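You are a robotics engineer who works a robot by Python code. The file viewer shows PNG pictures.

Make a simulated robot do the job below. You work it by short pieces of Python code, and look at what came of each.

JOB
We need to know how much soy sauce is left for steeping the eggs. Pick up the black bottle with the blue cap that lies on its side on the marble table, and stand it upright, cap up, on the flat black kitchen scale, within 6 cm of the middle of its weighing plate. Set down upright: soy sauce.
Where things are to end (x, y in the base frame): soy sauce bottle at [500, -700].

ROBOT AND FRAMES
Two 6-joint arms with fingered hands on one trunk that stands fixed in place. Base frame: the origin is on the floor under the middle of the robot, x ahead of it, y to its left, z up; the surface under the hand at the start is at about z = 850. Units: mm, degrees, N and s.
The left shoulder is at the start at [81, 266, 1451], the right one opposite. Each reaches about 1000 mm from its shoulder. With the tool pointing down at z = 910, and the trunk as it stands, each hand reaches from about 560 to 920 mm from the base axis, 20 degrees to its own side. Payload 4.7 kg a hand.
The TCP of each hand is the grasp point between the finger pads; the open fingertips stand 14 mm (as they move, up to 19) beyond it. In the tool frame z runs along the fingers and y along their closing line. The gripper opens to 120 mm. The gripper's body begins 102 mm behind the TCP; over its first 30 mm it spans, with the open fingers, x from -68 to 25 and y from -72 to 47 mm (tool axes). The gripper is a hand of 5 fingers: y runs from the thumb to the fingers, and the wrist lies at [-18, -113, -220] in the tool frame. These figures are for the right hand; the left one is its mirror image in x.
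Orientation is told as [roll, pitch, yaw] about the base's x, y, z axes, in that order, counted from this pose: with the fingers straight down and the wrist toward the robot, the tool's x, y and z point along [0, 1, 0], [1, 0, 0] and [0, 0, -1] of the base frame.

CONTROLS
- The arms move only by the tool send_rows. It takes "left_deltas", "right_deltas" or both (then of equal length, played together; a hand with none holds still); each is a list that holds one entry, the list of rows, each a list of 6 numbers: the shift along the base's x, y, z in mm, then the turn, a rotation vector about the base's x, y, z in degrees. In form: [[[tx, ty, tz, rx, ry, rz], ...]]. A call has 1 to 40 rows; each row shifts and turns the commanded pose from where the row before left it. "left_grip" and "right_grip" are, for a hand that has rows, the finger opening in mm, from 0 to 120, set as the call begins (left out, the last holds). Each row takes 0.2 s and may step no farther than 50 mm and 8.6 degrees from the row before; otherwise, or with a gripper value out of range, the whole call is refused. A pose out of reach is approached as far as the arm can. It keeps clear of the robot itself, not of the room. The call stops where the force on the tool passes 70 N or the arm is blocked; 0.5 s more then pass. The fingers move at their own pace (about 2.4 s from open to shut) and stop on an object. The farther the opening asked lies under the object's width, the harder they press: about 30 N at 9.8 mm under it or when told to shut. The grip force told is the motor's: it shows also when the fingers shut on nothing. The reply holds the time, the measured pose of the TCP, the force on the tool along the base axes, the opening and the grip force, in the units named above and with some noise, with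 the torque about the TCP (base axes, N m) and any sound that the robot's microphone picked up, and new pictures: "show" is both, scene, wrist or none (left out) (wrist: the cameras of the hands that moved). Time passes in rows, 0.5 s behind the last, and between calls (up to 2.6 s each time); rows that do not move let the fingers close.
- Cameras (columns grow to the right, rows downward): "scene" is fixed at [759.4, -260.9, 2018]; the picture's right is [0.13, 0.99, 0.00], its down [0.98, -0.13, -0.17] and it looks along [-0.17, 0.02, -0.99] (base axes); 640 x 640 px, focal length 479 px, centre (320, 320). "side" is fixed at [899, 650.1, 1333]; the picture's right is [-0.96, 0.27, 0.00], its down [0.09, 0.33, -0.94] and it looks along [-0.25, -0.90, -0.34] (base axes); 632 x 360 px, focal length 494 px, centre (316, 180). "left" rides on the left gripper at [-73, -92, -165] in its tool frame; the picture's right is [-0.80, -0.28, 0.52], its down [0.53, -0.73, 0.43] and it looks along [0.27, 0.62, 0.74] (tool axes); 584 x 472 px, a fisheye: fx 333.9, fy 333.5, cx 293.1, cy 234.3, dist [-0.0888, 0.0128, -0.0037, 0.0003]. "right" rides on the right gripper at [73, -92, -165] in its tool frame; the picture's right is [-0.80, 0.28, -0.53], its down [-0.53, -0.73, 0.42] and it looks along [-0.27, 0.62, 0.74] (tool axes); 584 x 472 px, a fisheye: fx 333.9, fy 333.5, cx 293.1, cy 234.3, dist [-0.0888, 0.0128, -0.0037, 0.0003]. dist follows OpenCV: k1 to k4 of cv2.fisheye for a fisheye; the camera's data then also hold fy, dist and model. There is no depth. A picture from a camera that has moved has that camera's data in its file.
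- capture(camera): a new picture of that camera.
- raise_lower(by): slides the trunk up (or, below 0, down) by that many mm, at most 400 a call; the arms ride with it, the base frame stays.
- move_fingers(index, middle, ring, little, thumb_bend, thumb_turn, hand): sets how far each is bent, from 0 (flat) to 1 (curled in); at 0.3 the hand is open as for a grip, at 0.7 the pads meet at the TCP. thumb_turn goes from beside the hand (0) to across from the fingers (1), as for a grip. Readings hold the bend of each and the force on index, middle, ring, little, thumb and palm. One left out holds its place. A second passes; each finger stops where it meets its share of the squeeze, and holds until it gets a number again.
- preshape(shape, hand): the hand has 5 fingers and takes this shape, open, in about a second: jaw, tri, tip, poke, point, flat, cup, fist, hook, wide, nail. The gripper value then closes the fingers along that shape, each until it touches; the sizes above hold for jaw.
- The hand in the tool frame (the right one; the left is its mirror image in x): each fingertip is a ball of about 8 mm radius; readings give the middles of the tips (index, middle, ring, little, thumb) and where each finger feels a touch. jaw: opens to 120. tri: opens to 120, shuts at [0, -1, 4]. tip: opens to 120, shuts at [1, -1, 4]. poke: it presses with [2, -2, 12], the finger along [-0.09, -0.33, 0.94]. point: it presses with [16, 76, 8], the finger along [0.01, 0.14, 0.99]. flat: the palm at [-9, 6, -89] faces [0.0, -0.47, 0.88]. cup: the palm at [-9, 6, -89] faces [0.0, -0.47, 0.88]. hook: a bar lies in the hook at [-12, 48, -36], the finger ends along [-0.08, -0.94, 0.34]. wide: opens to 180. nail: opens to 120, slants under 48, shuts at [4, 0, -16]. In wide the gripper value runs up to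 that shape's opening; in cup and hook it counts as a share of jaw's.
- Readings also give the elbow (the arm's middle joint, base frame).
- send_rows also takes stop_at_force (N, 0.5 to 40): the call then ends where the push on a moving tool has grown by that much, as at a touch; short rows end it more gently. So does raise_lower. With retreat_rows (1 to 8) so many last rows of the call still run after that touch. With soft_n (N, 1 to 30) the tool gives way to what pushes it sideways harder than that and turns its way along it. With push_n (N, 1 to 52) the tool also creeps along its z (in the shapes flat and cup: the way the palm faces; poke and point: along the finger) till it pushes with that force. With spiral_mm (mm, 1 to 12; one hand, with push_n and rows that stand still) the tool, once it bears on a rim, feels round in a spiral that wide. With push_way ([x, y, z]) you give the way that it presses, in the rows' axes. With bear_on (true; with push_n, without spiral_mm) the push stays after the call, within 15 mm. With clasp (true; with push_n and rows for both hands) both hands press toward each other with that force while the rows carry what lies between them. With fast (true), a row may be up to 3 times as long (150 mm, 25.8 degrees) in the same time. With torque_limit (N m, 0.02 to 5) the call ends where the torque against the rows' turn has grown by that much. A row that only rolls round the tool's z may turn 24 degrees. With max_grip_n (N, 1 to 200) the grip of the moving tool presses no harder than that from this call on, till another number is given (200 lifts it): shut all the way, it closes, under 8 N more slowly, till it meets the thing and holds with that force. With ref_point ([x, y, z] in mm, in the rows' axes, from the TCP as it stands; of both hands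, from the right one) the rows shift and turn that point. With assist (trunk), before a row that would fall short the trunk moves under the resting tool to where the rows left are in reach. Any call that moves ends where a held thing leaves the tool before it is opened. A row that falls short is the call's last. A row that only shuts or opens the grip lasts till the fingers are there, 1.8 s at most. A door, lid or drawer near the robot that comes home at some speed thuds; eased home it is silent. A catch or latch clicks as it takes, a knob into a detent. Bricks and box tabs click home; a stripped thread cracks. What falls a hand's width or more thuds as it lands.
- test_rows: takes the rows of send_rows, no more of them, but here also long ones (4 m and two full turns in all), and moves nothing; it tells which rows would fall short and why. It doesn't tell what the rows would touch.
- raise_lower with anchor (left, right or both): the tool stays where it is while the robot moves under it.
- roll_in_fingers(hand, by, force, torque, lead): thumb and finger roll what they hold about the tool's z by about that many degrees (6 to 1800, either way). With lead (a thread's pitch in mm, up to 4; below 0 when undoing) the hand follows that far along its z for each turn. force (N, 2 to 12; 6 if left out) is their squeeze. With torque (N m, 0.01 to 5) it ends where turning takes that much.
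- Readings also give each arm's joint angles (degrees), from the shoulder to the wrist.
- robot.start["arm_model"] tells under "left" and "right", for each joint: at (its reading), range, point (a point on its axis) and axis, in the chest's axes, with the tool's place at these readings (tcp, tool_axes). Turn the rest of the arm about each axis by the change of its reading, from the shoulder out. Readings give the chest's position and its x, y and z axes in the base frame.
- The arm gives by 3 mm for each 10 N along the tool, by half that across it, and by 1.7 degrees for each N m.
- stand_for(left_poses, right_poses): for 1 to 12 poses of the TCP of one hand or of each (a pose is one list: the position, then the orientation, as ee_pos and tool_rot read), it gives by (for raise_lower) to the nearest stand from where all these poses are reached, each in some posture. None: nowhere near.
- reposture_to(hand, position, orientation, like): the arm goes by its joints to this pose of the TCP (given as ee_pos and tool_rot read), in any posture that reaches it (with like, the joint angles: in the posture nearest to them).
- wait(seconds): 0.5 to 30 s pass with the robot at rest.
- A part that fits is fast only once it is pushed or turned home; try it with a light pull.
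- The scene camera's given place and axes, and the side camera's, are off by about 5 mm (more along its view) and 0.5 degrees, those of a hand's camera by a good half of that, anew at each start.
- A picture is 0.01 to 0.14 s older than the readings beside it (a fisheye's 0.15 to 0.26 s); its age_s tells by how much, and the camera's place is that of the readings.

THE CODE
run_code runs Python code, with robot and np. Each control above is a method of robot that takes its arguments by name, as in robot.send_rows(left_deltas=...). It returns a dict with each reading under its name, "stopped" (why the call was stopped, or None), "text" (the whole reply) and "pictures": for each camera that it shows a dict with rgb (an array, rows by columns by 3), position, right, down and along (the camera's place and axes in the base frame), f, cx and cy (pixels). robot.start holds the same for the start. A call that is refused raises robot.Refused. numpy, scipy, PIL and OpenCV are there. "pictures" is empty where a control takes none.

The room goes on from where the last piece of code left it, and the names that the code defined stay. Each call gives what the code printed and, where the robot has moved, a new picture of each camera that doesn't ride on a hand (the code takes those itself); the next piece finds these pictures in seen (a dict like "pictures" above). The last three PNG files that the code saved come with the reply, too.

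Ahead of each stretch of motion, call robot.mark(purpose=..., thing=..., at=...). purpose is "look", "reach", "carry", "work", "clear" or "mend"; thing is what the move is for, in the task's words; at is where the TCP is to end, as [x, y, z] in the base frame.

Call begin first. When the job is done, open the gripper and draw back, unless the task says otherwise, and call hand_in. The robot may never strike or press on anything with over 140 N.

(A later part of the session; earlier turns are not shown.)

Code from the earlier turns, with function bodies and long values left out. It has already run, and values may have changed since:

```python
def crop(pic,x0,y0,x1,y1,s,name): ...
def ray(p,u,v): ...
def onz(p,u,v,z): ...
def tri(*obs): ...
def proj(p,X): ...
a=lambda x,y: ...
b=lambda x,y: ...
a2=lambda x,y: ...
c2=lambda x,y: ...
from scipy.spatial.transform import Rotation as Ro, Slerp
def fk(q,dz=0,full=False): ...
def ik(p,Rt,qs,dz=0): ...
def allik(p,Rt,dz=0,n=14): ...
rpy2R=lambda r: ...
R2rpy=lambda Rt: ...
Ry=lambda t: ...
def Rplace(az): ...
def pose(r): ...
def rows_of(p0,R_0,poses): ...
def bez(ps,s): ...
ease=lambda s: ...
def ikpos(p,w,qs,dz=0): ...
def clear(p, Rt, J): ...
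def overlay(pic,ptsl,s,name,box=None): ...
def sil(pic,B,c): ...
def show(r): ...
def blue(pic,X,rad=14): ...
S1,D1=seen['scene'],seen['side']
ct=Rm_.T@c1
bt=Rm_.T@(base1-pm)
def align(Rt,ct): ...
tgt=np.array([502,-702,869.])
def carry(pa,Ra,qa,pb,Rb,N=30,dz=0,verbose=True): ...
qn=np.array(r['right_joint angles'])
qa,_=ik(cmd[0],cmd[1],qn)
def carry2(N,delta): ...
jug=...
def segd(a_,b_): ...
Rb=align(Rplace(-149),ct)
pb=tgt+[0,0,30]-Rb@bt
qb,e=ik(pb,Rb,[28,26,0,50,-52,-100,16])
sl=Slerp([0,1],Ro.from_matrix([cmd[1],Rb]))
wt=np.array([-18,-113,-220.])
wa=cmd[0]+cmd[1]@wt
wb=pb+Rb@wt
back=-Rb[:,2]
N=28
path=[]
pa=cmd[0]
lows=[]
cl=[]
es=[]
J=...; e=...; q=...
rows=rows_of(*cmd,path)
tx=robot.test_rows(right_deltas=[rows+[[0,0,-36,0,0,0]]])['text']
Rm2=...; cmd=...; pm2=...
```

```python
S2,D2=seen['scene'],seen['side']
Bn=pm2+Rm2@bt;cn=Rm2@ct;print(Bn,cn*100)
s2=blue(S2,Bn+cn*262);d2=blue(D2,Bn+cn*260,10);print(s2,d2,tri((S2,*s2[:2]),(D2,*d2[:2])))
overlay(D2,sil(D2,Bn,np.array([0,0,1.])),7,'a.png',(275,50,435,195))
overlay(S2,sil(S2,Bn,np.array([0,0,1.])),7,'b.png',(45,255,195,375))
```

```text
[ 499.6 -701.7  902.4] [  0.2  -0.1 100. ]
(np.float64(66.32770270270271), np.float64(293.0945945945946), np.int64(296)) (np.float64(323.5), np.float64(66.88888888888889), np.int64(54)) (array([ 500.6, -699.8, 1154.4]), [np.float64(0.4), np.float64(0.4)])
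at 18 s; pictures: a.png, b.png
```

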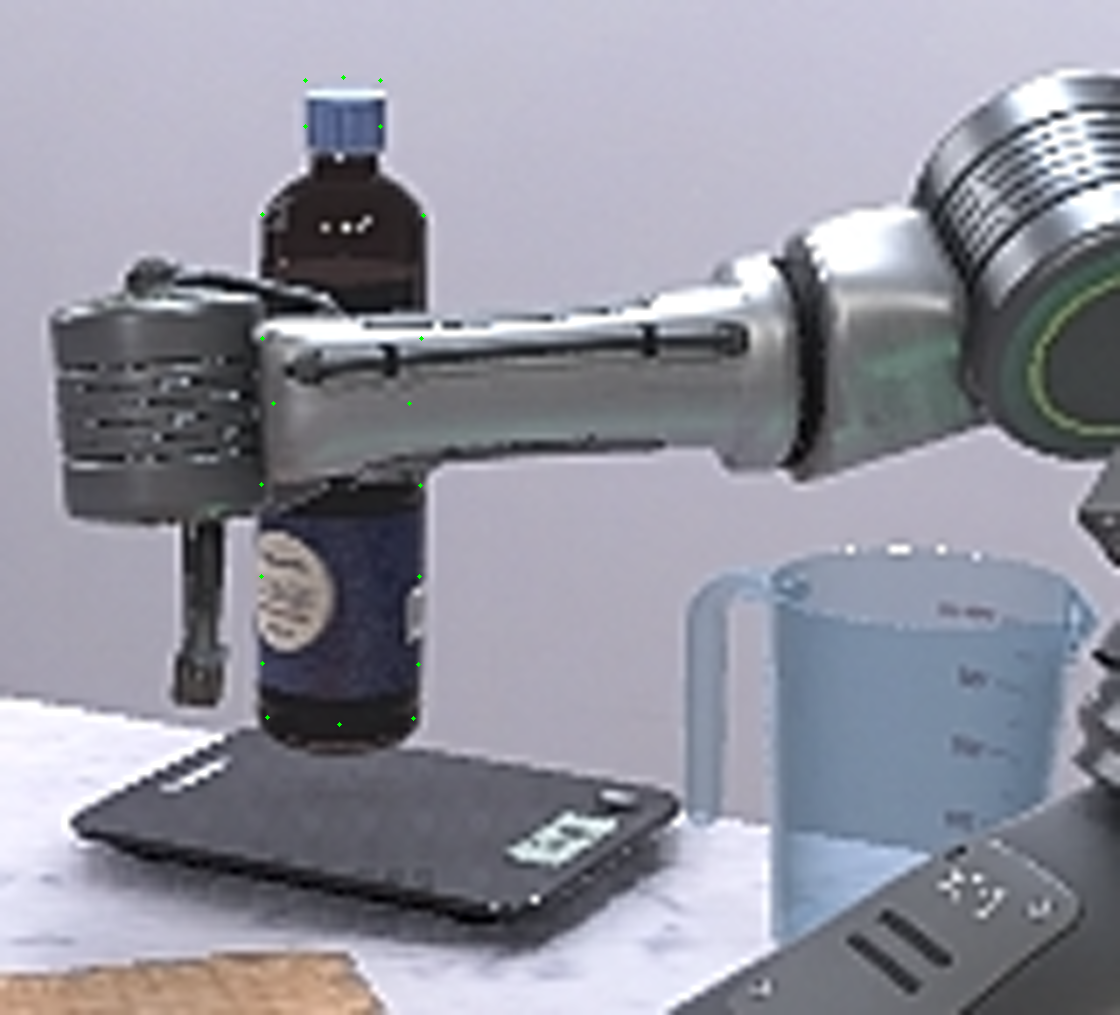

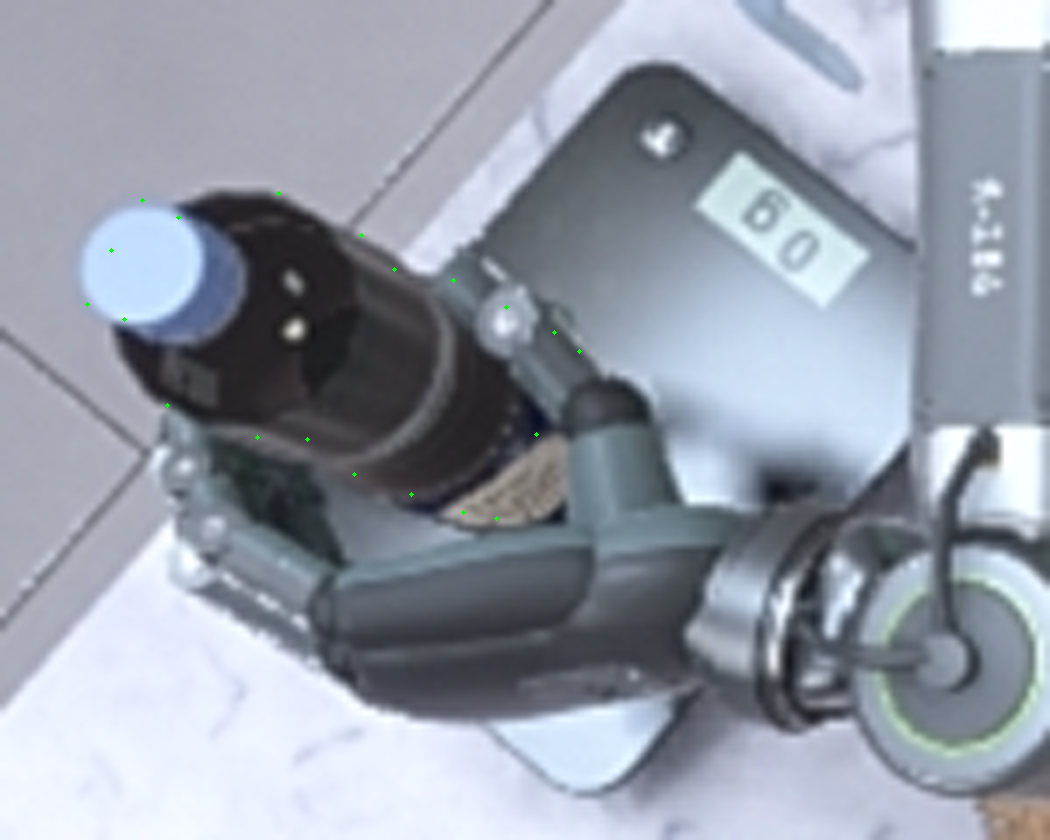

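```python
rows=[[0,0,-d,0,0,0] for d in [4,5,5,4,3,2]+[1.2]*16]
r=robot.send_rows(right_deltas=[rows],stop_at_force=4);print(r['text'])
W3=robot.capture(camera='right')['pictures']['right']
crop(W3,0,0,584,472,2,'a.png')
```

```text
t: 21.3
left_ee_pos: [729.2, 263.9, 1033.4]
left_tool_rot: [0.0, 0.2, -0.1]
left_ft_force: [0.6, -0.4, 0.5]
left_wrist_torque: [0.03, 0.0, 0.04]
left_gripper_width: 119.8
left_grasp_force: 0.0
left_shape: jaw
left_bend: [0.3, 0.3, 0.3, 0.3, 0.3, 0.97]
left_finger forces: [0.1, 0.0, 0.0, 0.0, 0.0, 0.1]
left_fingertips: [[-7.0, 67.7, 3.6], [13.0, 68.2, 4.8], [32.9, 68.7, 0.8], [51.5, 67.2, -21.7], [-0.2, -68.8, 3.1]]
left_joint angles: [30.4, 11.9, 0.0, 94.5, 8.4, -86.6, 9.3]
left_elbow: [324.2, 331.0, 1103.4]
right_ee_pos: [500.0, -702.4, 993.6]
right_tool_rot: [-79.6, 2.9, -58.8]
right_ft_force: [-1.0, 1.1, -4.3]
right_wrist_torque: [-0.08, 0.0, 0.0]
right_gripper_width: 48.1
right_grasp_force: 30.5
right_shape: jaw
right_bend: [0.52, 0.55, 0.54, 0.55, 0.55, 1.0]
right_finger forces: [14.3, 8.9, 2.6, 4.1, 28.0, 0.1]
right_fingertips: [[6.8, 36.5, 5.1], [-13.2, 30.6, 4.9], [-33.8, 32.2, 0.5], [-51.4, 33.4, -15.4], [-1.1, -39.7, 3.3]]
right_touch: [[8.5, 30.2, 3.7], [-11.0, 26.2, 4.3], [-34.8, 27.1, -0.7], [-50.7, 28.9, -13.7], [0.5, -32.7, 2.0]]
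right_joint angles: [27.8, 26.5, 0.0, 52.8, -52.6, -102.0, 13.7]
right_elbow: [302.0, -438.0, 1129.2]
right joints allow a turn about the tool's z of: [30.0, -80.0]
trunk travel left (down, up): [-925.0, 15.0]
chest position: [6.7, -2.3, 1448.4]
chest axes: [[1.0, 0.0, -0.0046], [0.0, 1.0, 0.0014], [0.0046, -0.0014, 1.0]]
stopped in row 13 (right hand): the force on the tool changed by as much as was asked; the commanded pose now lies on the row's line, as far along as the tool got
at 21 s; pictures: scene, side, a.png
```

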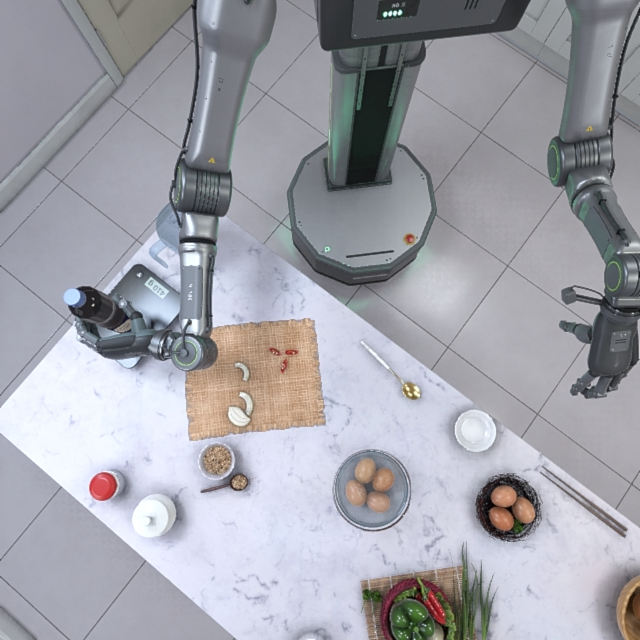

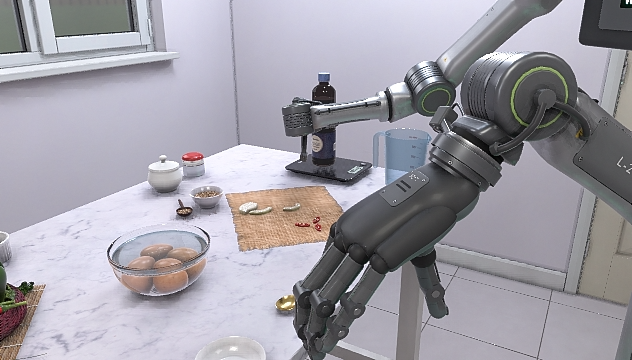

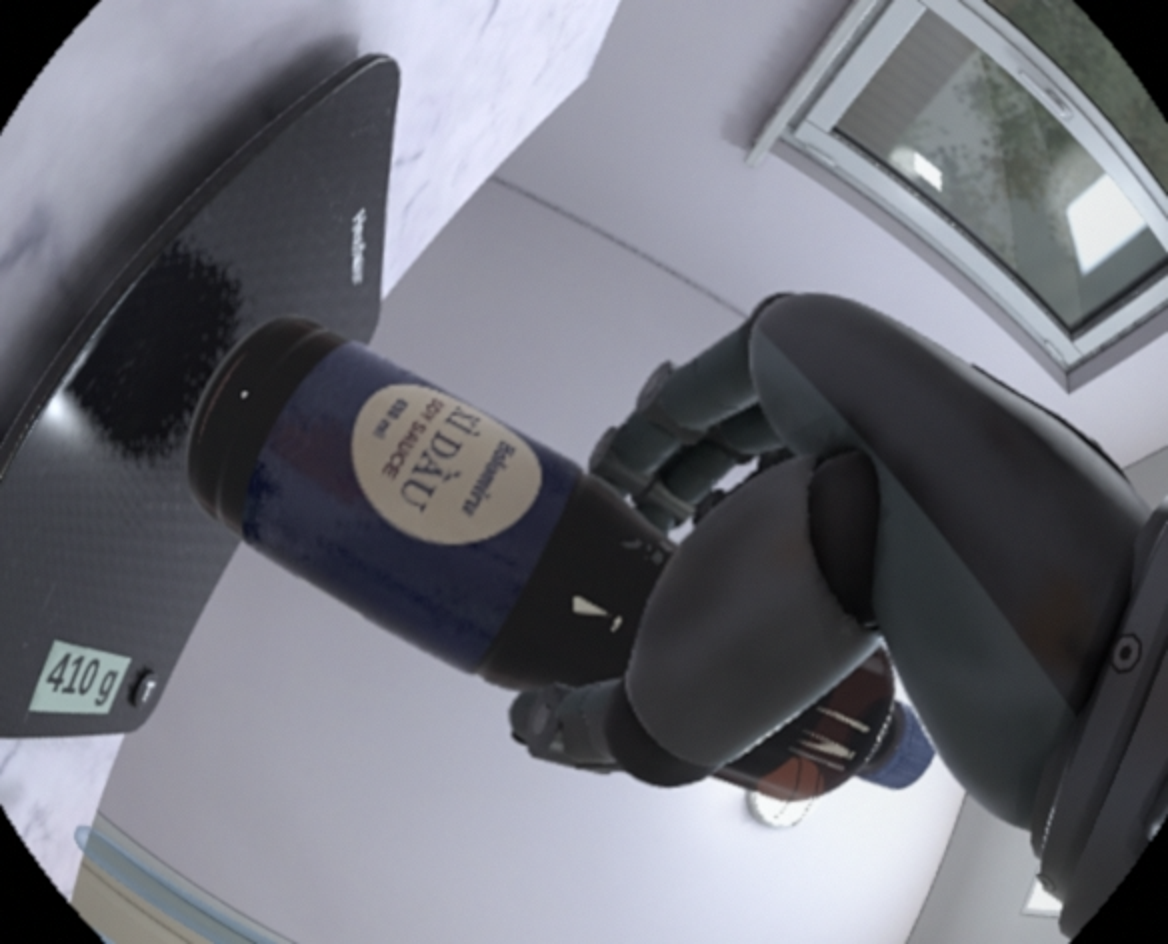

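```python
r=robot.send_rows(right_deltas=[[[0,0,-1.2,0,0,0]]]);print(r['right_ee_pos'],r['right_ft_force'],r['right_wrist_torque'])
robot.mark(purpose='clear',thing='soy sauce bottle',at=[620,-630,1090])
r=robot.send_rows(right_deltas=[[[0,0,0,0,0,0]]],right_grip=112);show(r)
W3=robot.capture(camera='right')['pictures']['right']
crop(W3,0,0,584,472,2,'a.png')
pm3,Rm3=pose(r)
bk=-Rm3[:,2].copy();bk[2]=0;bk/=np.linalg.norm(bk)
N=10
path=[(bez([pm3,pm3+bk*80+[0,0,15],pm3+bk*145+[0,0,100]],ease(k/N)),Rm3) for k in range(1,N+1)]
rows=rows_of(pm3,Rm3,path)
q=np.array(r['right_joint angles'])
for p,Rt in path:
    q,e=ik(p,Rt,q);pp,_,J=fk(q,0,True);print(p,q,round(e,1),round(min(segd(J[3],J[4]),segd(J[4],J[5]))-45))
print(robot.test_rows(right_deltas=[rows])['text'])
```

```text
[499.9, -702.4, 993.6] [-1.2, -0.6, -4.0] [-0.06, 0.01, -0.04]
None {'t': 23.7, 'right_ee_pos': [498.2, -703.1, 993.2], 'right_tool_rot': [-79.6, 2.9, -58.8], 'right_ft_force': [0.0, 0.3, 0.3], 'right_mean force': [0.02, -0.1, -0.2], 'right_wrist_torque': [0.0, 0.02, -0.02], 'right_gripper_width': 113.0, 'right_grasp_force': 0.0, 'right_shape': 'jaw', 'right_bend': [0.32, 0.33, 0.33, 0.33, 0.32, 0.98], 'right_finger forces': [0.1, 0.0, 0.1, 0.0, 0.0, 0.0], 'right_fingertips': [[7.0, 62.9, 5.7], [-13.6, 63.6, 4.2], [-33.0, 64.8, 0.6], [-50.7, 64.4, -20.7], [-1.2, -64.9, 4.1]], 'right_joint angles': [27.9, 26.4, 0.0, 52.4, -52.5, -101.8, 13.9], 'right_elbow': [304.8, -435.4, 1130.0], "right joints allow a turn about the tool's z of": [30.0, -80.0]}
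[ 502.  -700.8  994.1] [  28.9   26.3    0.    50.4  -52.5 -101.2   14.5] 0.0 49
[ 512.4 -694.7  997.1] [  30.5   25.8    0.    48.5  -53.  -101.2   14.9] 0.0 58
[ 527.3 -685.8 1002.9] [  32.9   25.1    0.    45.9  -53.7 -101.2   15.3] 0.0 73
[ 545.  -675.3 1012.4] [  35.7   24.3    0.    42.9  -54.4 -101.3   15.5] 0.0 93
[ 563.8 -664.2 1025.7] [  38.8   23.7    0.    40.   -55.1 -101.6   15.6] 0.0 116
[ 582.  -653.4 1042. ] [  41.8   23.2    0.    37.5  -55.8 -102.    15.3] 0.0 140
[ 598.2 -643.8 1059.7] [  44.6   22.8    0.    35.4  -56.3 -102.6   14.7] 0.0 162
[ 611.2 -636.1 1076.3] [  46.9   22.6    0.    34.   -56.8 -103.1   14. ] 0.0 181
[ 619.8 -631.  1088.5] [  48.5   22.4    0.    33.1  -57.1 -103.4   13.5] 0.0 193
[ 622.9 -629.1 1093.2] [  49.    22.4    0.    32.8  -57.2 -103.6   13.3] 0.0 198
every row is in reach
right fingertips at the last pose, as now bent (base frame): [[653.0, -684.0, 1082.0], [651.0, -687.0, 1101.0], [653.0, -689.0, 1122.0], [668.0, -680.0, 1143.0], [587.0, -575.0, 1096.0]]
at 24 s; pictures: scene, side, a.png
```

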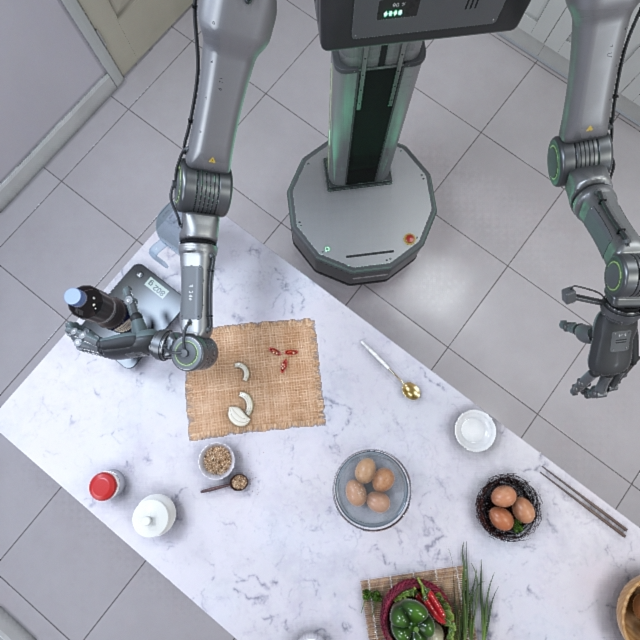

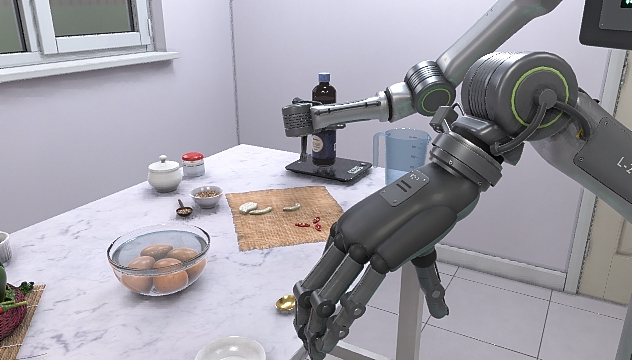

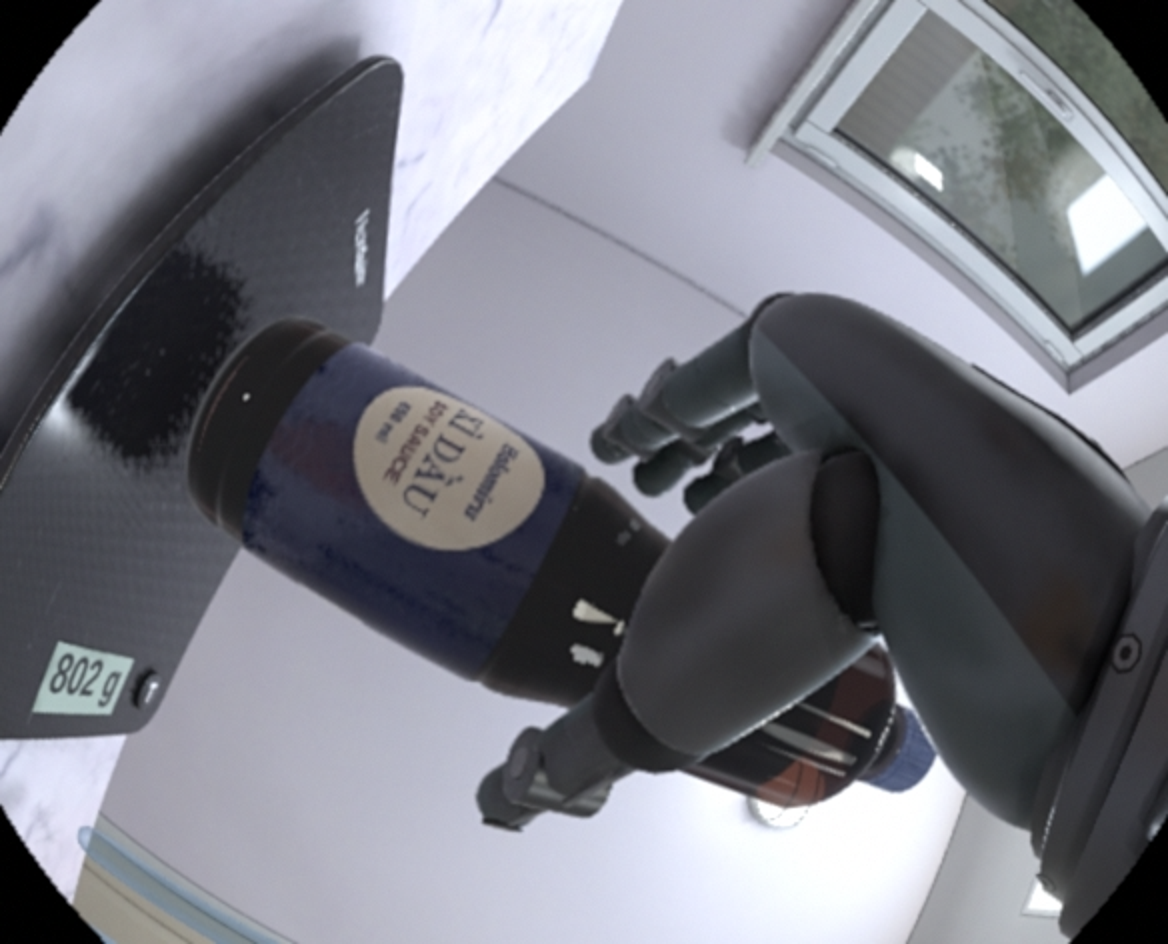

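```python
r=robot.send_rows(right_deltas=[rows]);show(r)
S4=robot.capture(camera='scene')['pictures']['scene'];D4=robot.capture(camera='side')['pictures']['side'];W4=robot.capture(camera='right')['pictures']['right']
X=np.array([500,-700,1128.]);s4=blue(S4,X);d4=blue(D4,X,10);print(tri((S4,*s4[:2]),(D4,*d4[:2])))
crop(W4,0,0,584,472,2,'a.png')
crop(S4,40,180,240,400,4,'b.png')
crop(D4,260,50,450,200,5,'c.png')
```

```text
None {'t': 26.9, 'right_ee_pos': [624.3, -628.8, 1093.1], 'right_tool_rot': [-79.5, 2.9, -58.8], 'right_ft_force': [-1.0, 0.3, 0.0], 'right_wrist_torque': [0.05, -0.03, 0.0], 'right_gripper_width': 113.0, 'right_grasp_force': 0.1, 'right_shape': 'jaw', 'right_bend': [0.34, 0.33, 0.33, 0.33, 0.32, 0.98], 'right_finger forces': [0.0, 0.0, 0.0, 0.0, 0.1, 0.0], 'right_fingertips': [[7.6, 59.2, 5.7], [-13.6, 63.6, 4.2], [-33.0, 64.8, 0.6], [-50.7, 64.4, -20.7], [-1.2, -64.9, 4.1]], 'right_joint angles': [48.1, 22.3, 0.0, 35.4, -57.5, -104.5, 12.1], 'right_elbow': [425.9, -380.8, 1220.0], "right joints allow a turn about the tool's z of": [10.0, -60.0]}
code11:6: RuntimeWarning: Mean of empty slice.
  return xx[m].mean(),yy[m].mean(),m.sum()
numpy/_core/_methods.py:144: RuntimeWarning: invalid value encountered in scalar divide
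  ret = ret.dtype.type(ret / rcount)
(array([nan, nan, nan]), [np.float64(nan), np.float64(nan)])
at 27 s; pictures: scene, side, a.png, b.png, c.png
```

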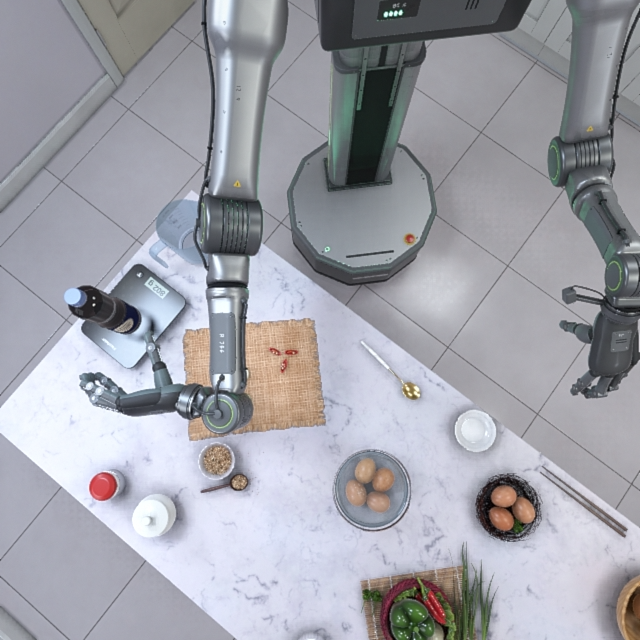

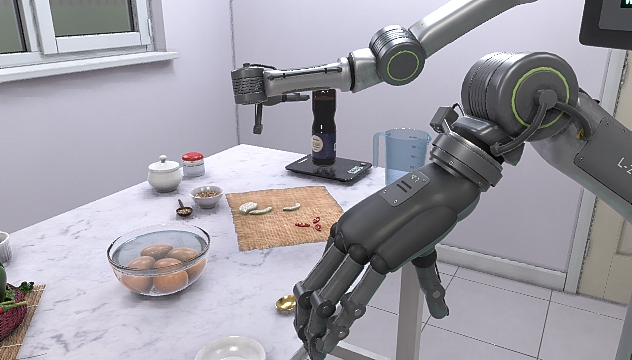

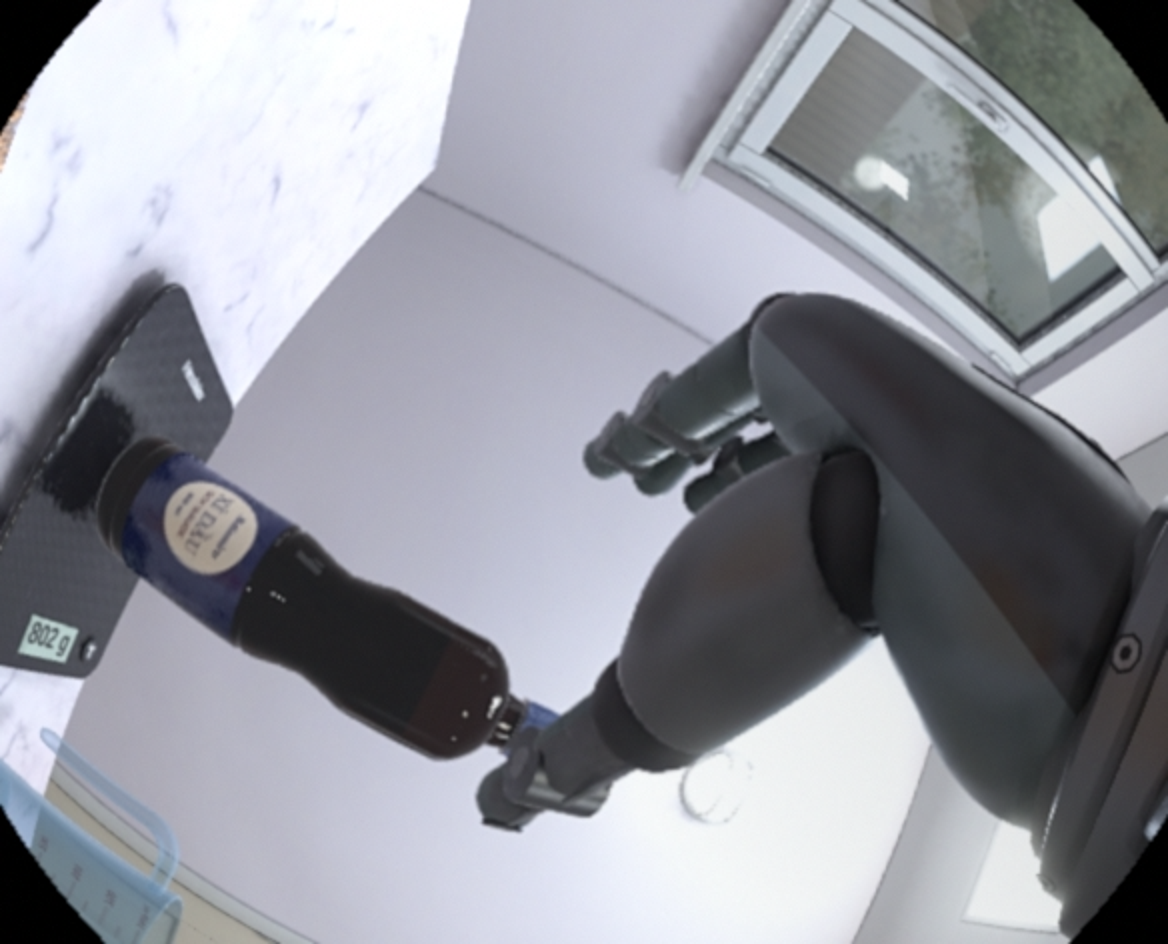

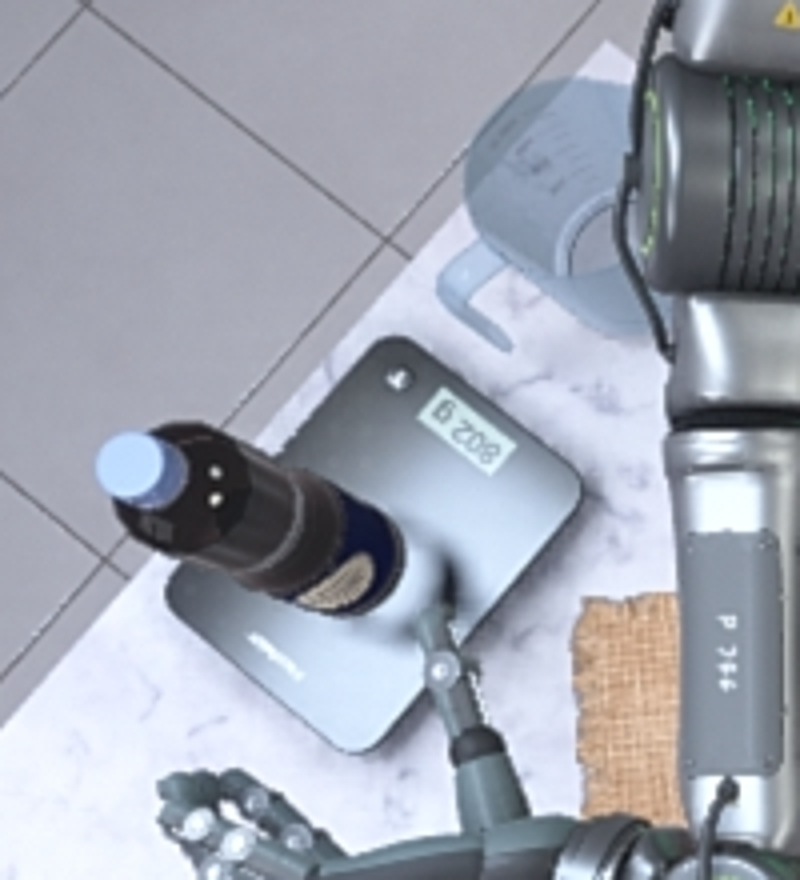

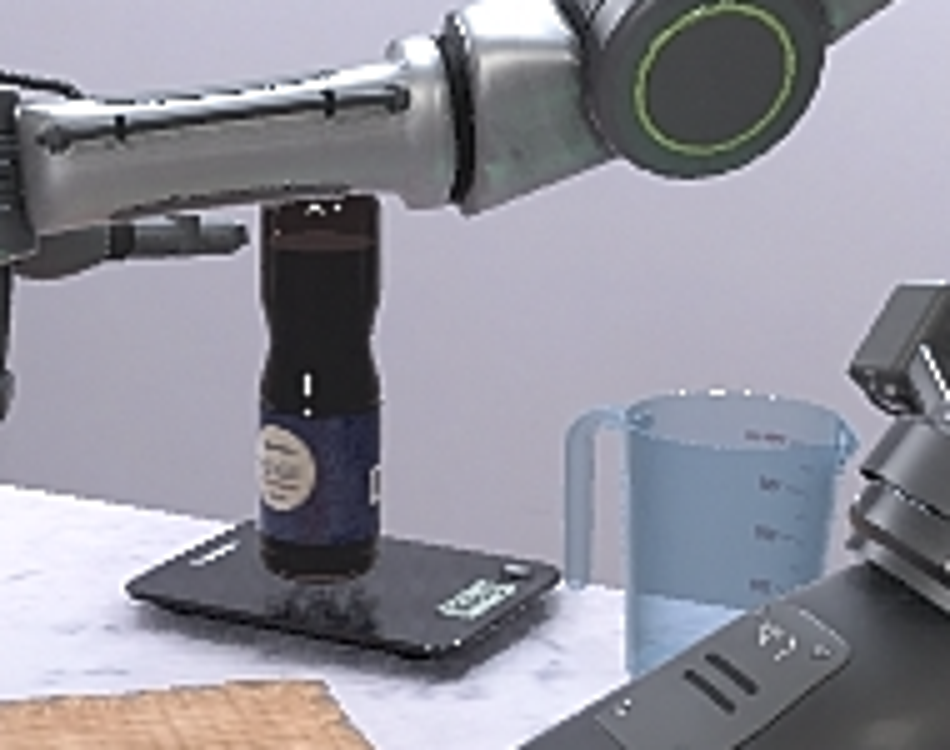

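```python
print('cap',onz(S4,*s4[:2],1126.),tri((S4,*s4[:2]),(W4,*c2(538,730))))
print('base',tri((D4,260+320/5-.5,50+565/5-.5),(W4,*c2(135,490))))
```

```text
cap [ 501.1 -700.6 1126. ] (array([ 502.2, -700.8, 1127.3]), [np.float64(1.1), np.float64(1.1)])
base (array([ 496.7, -705.4,  871.8]), [np.float64(0.6), np.float64(0.6)])
at 27 s; pictures: none, as the robot has not moved
```

Request:
hand_in()

```text
Handed in.
```

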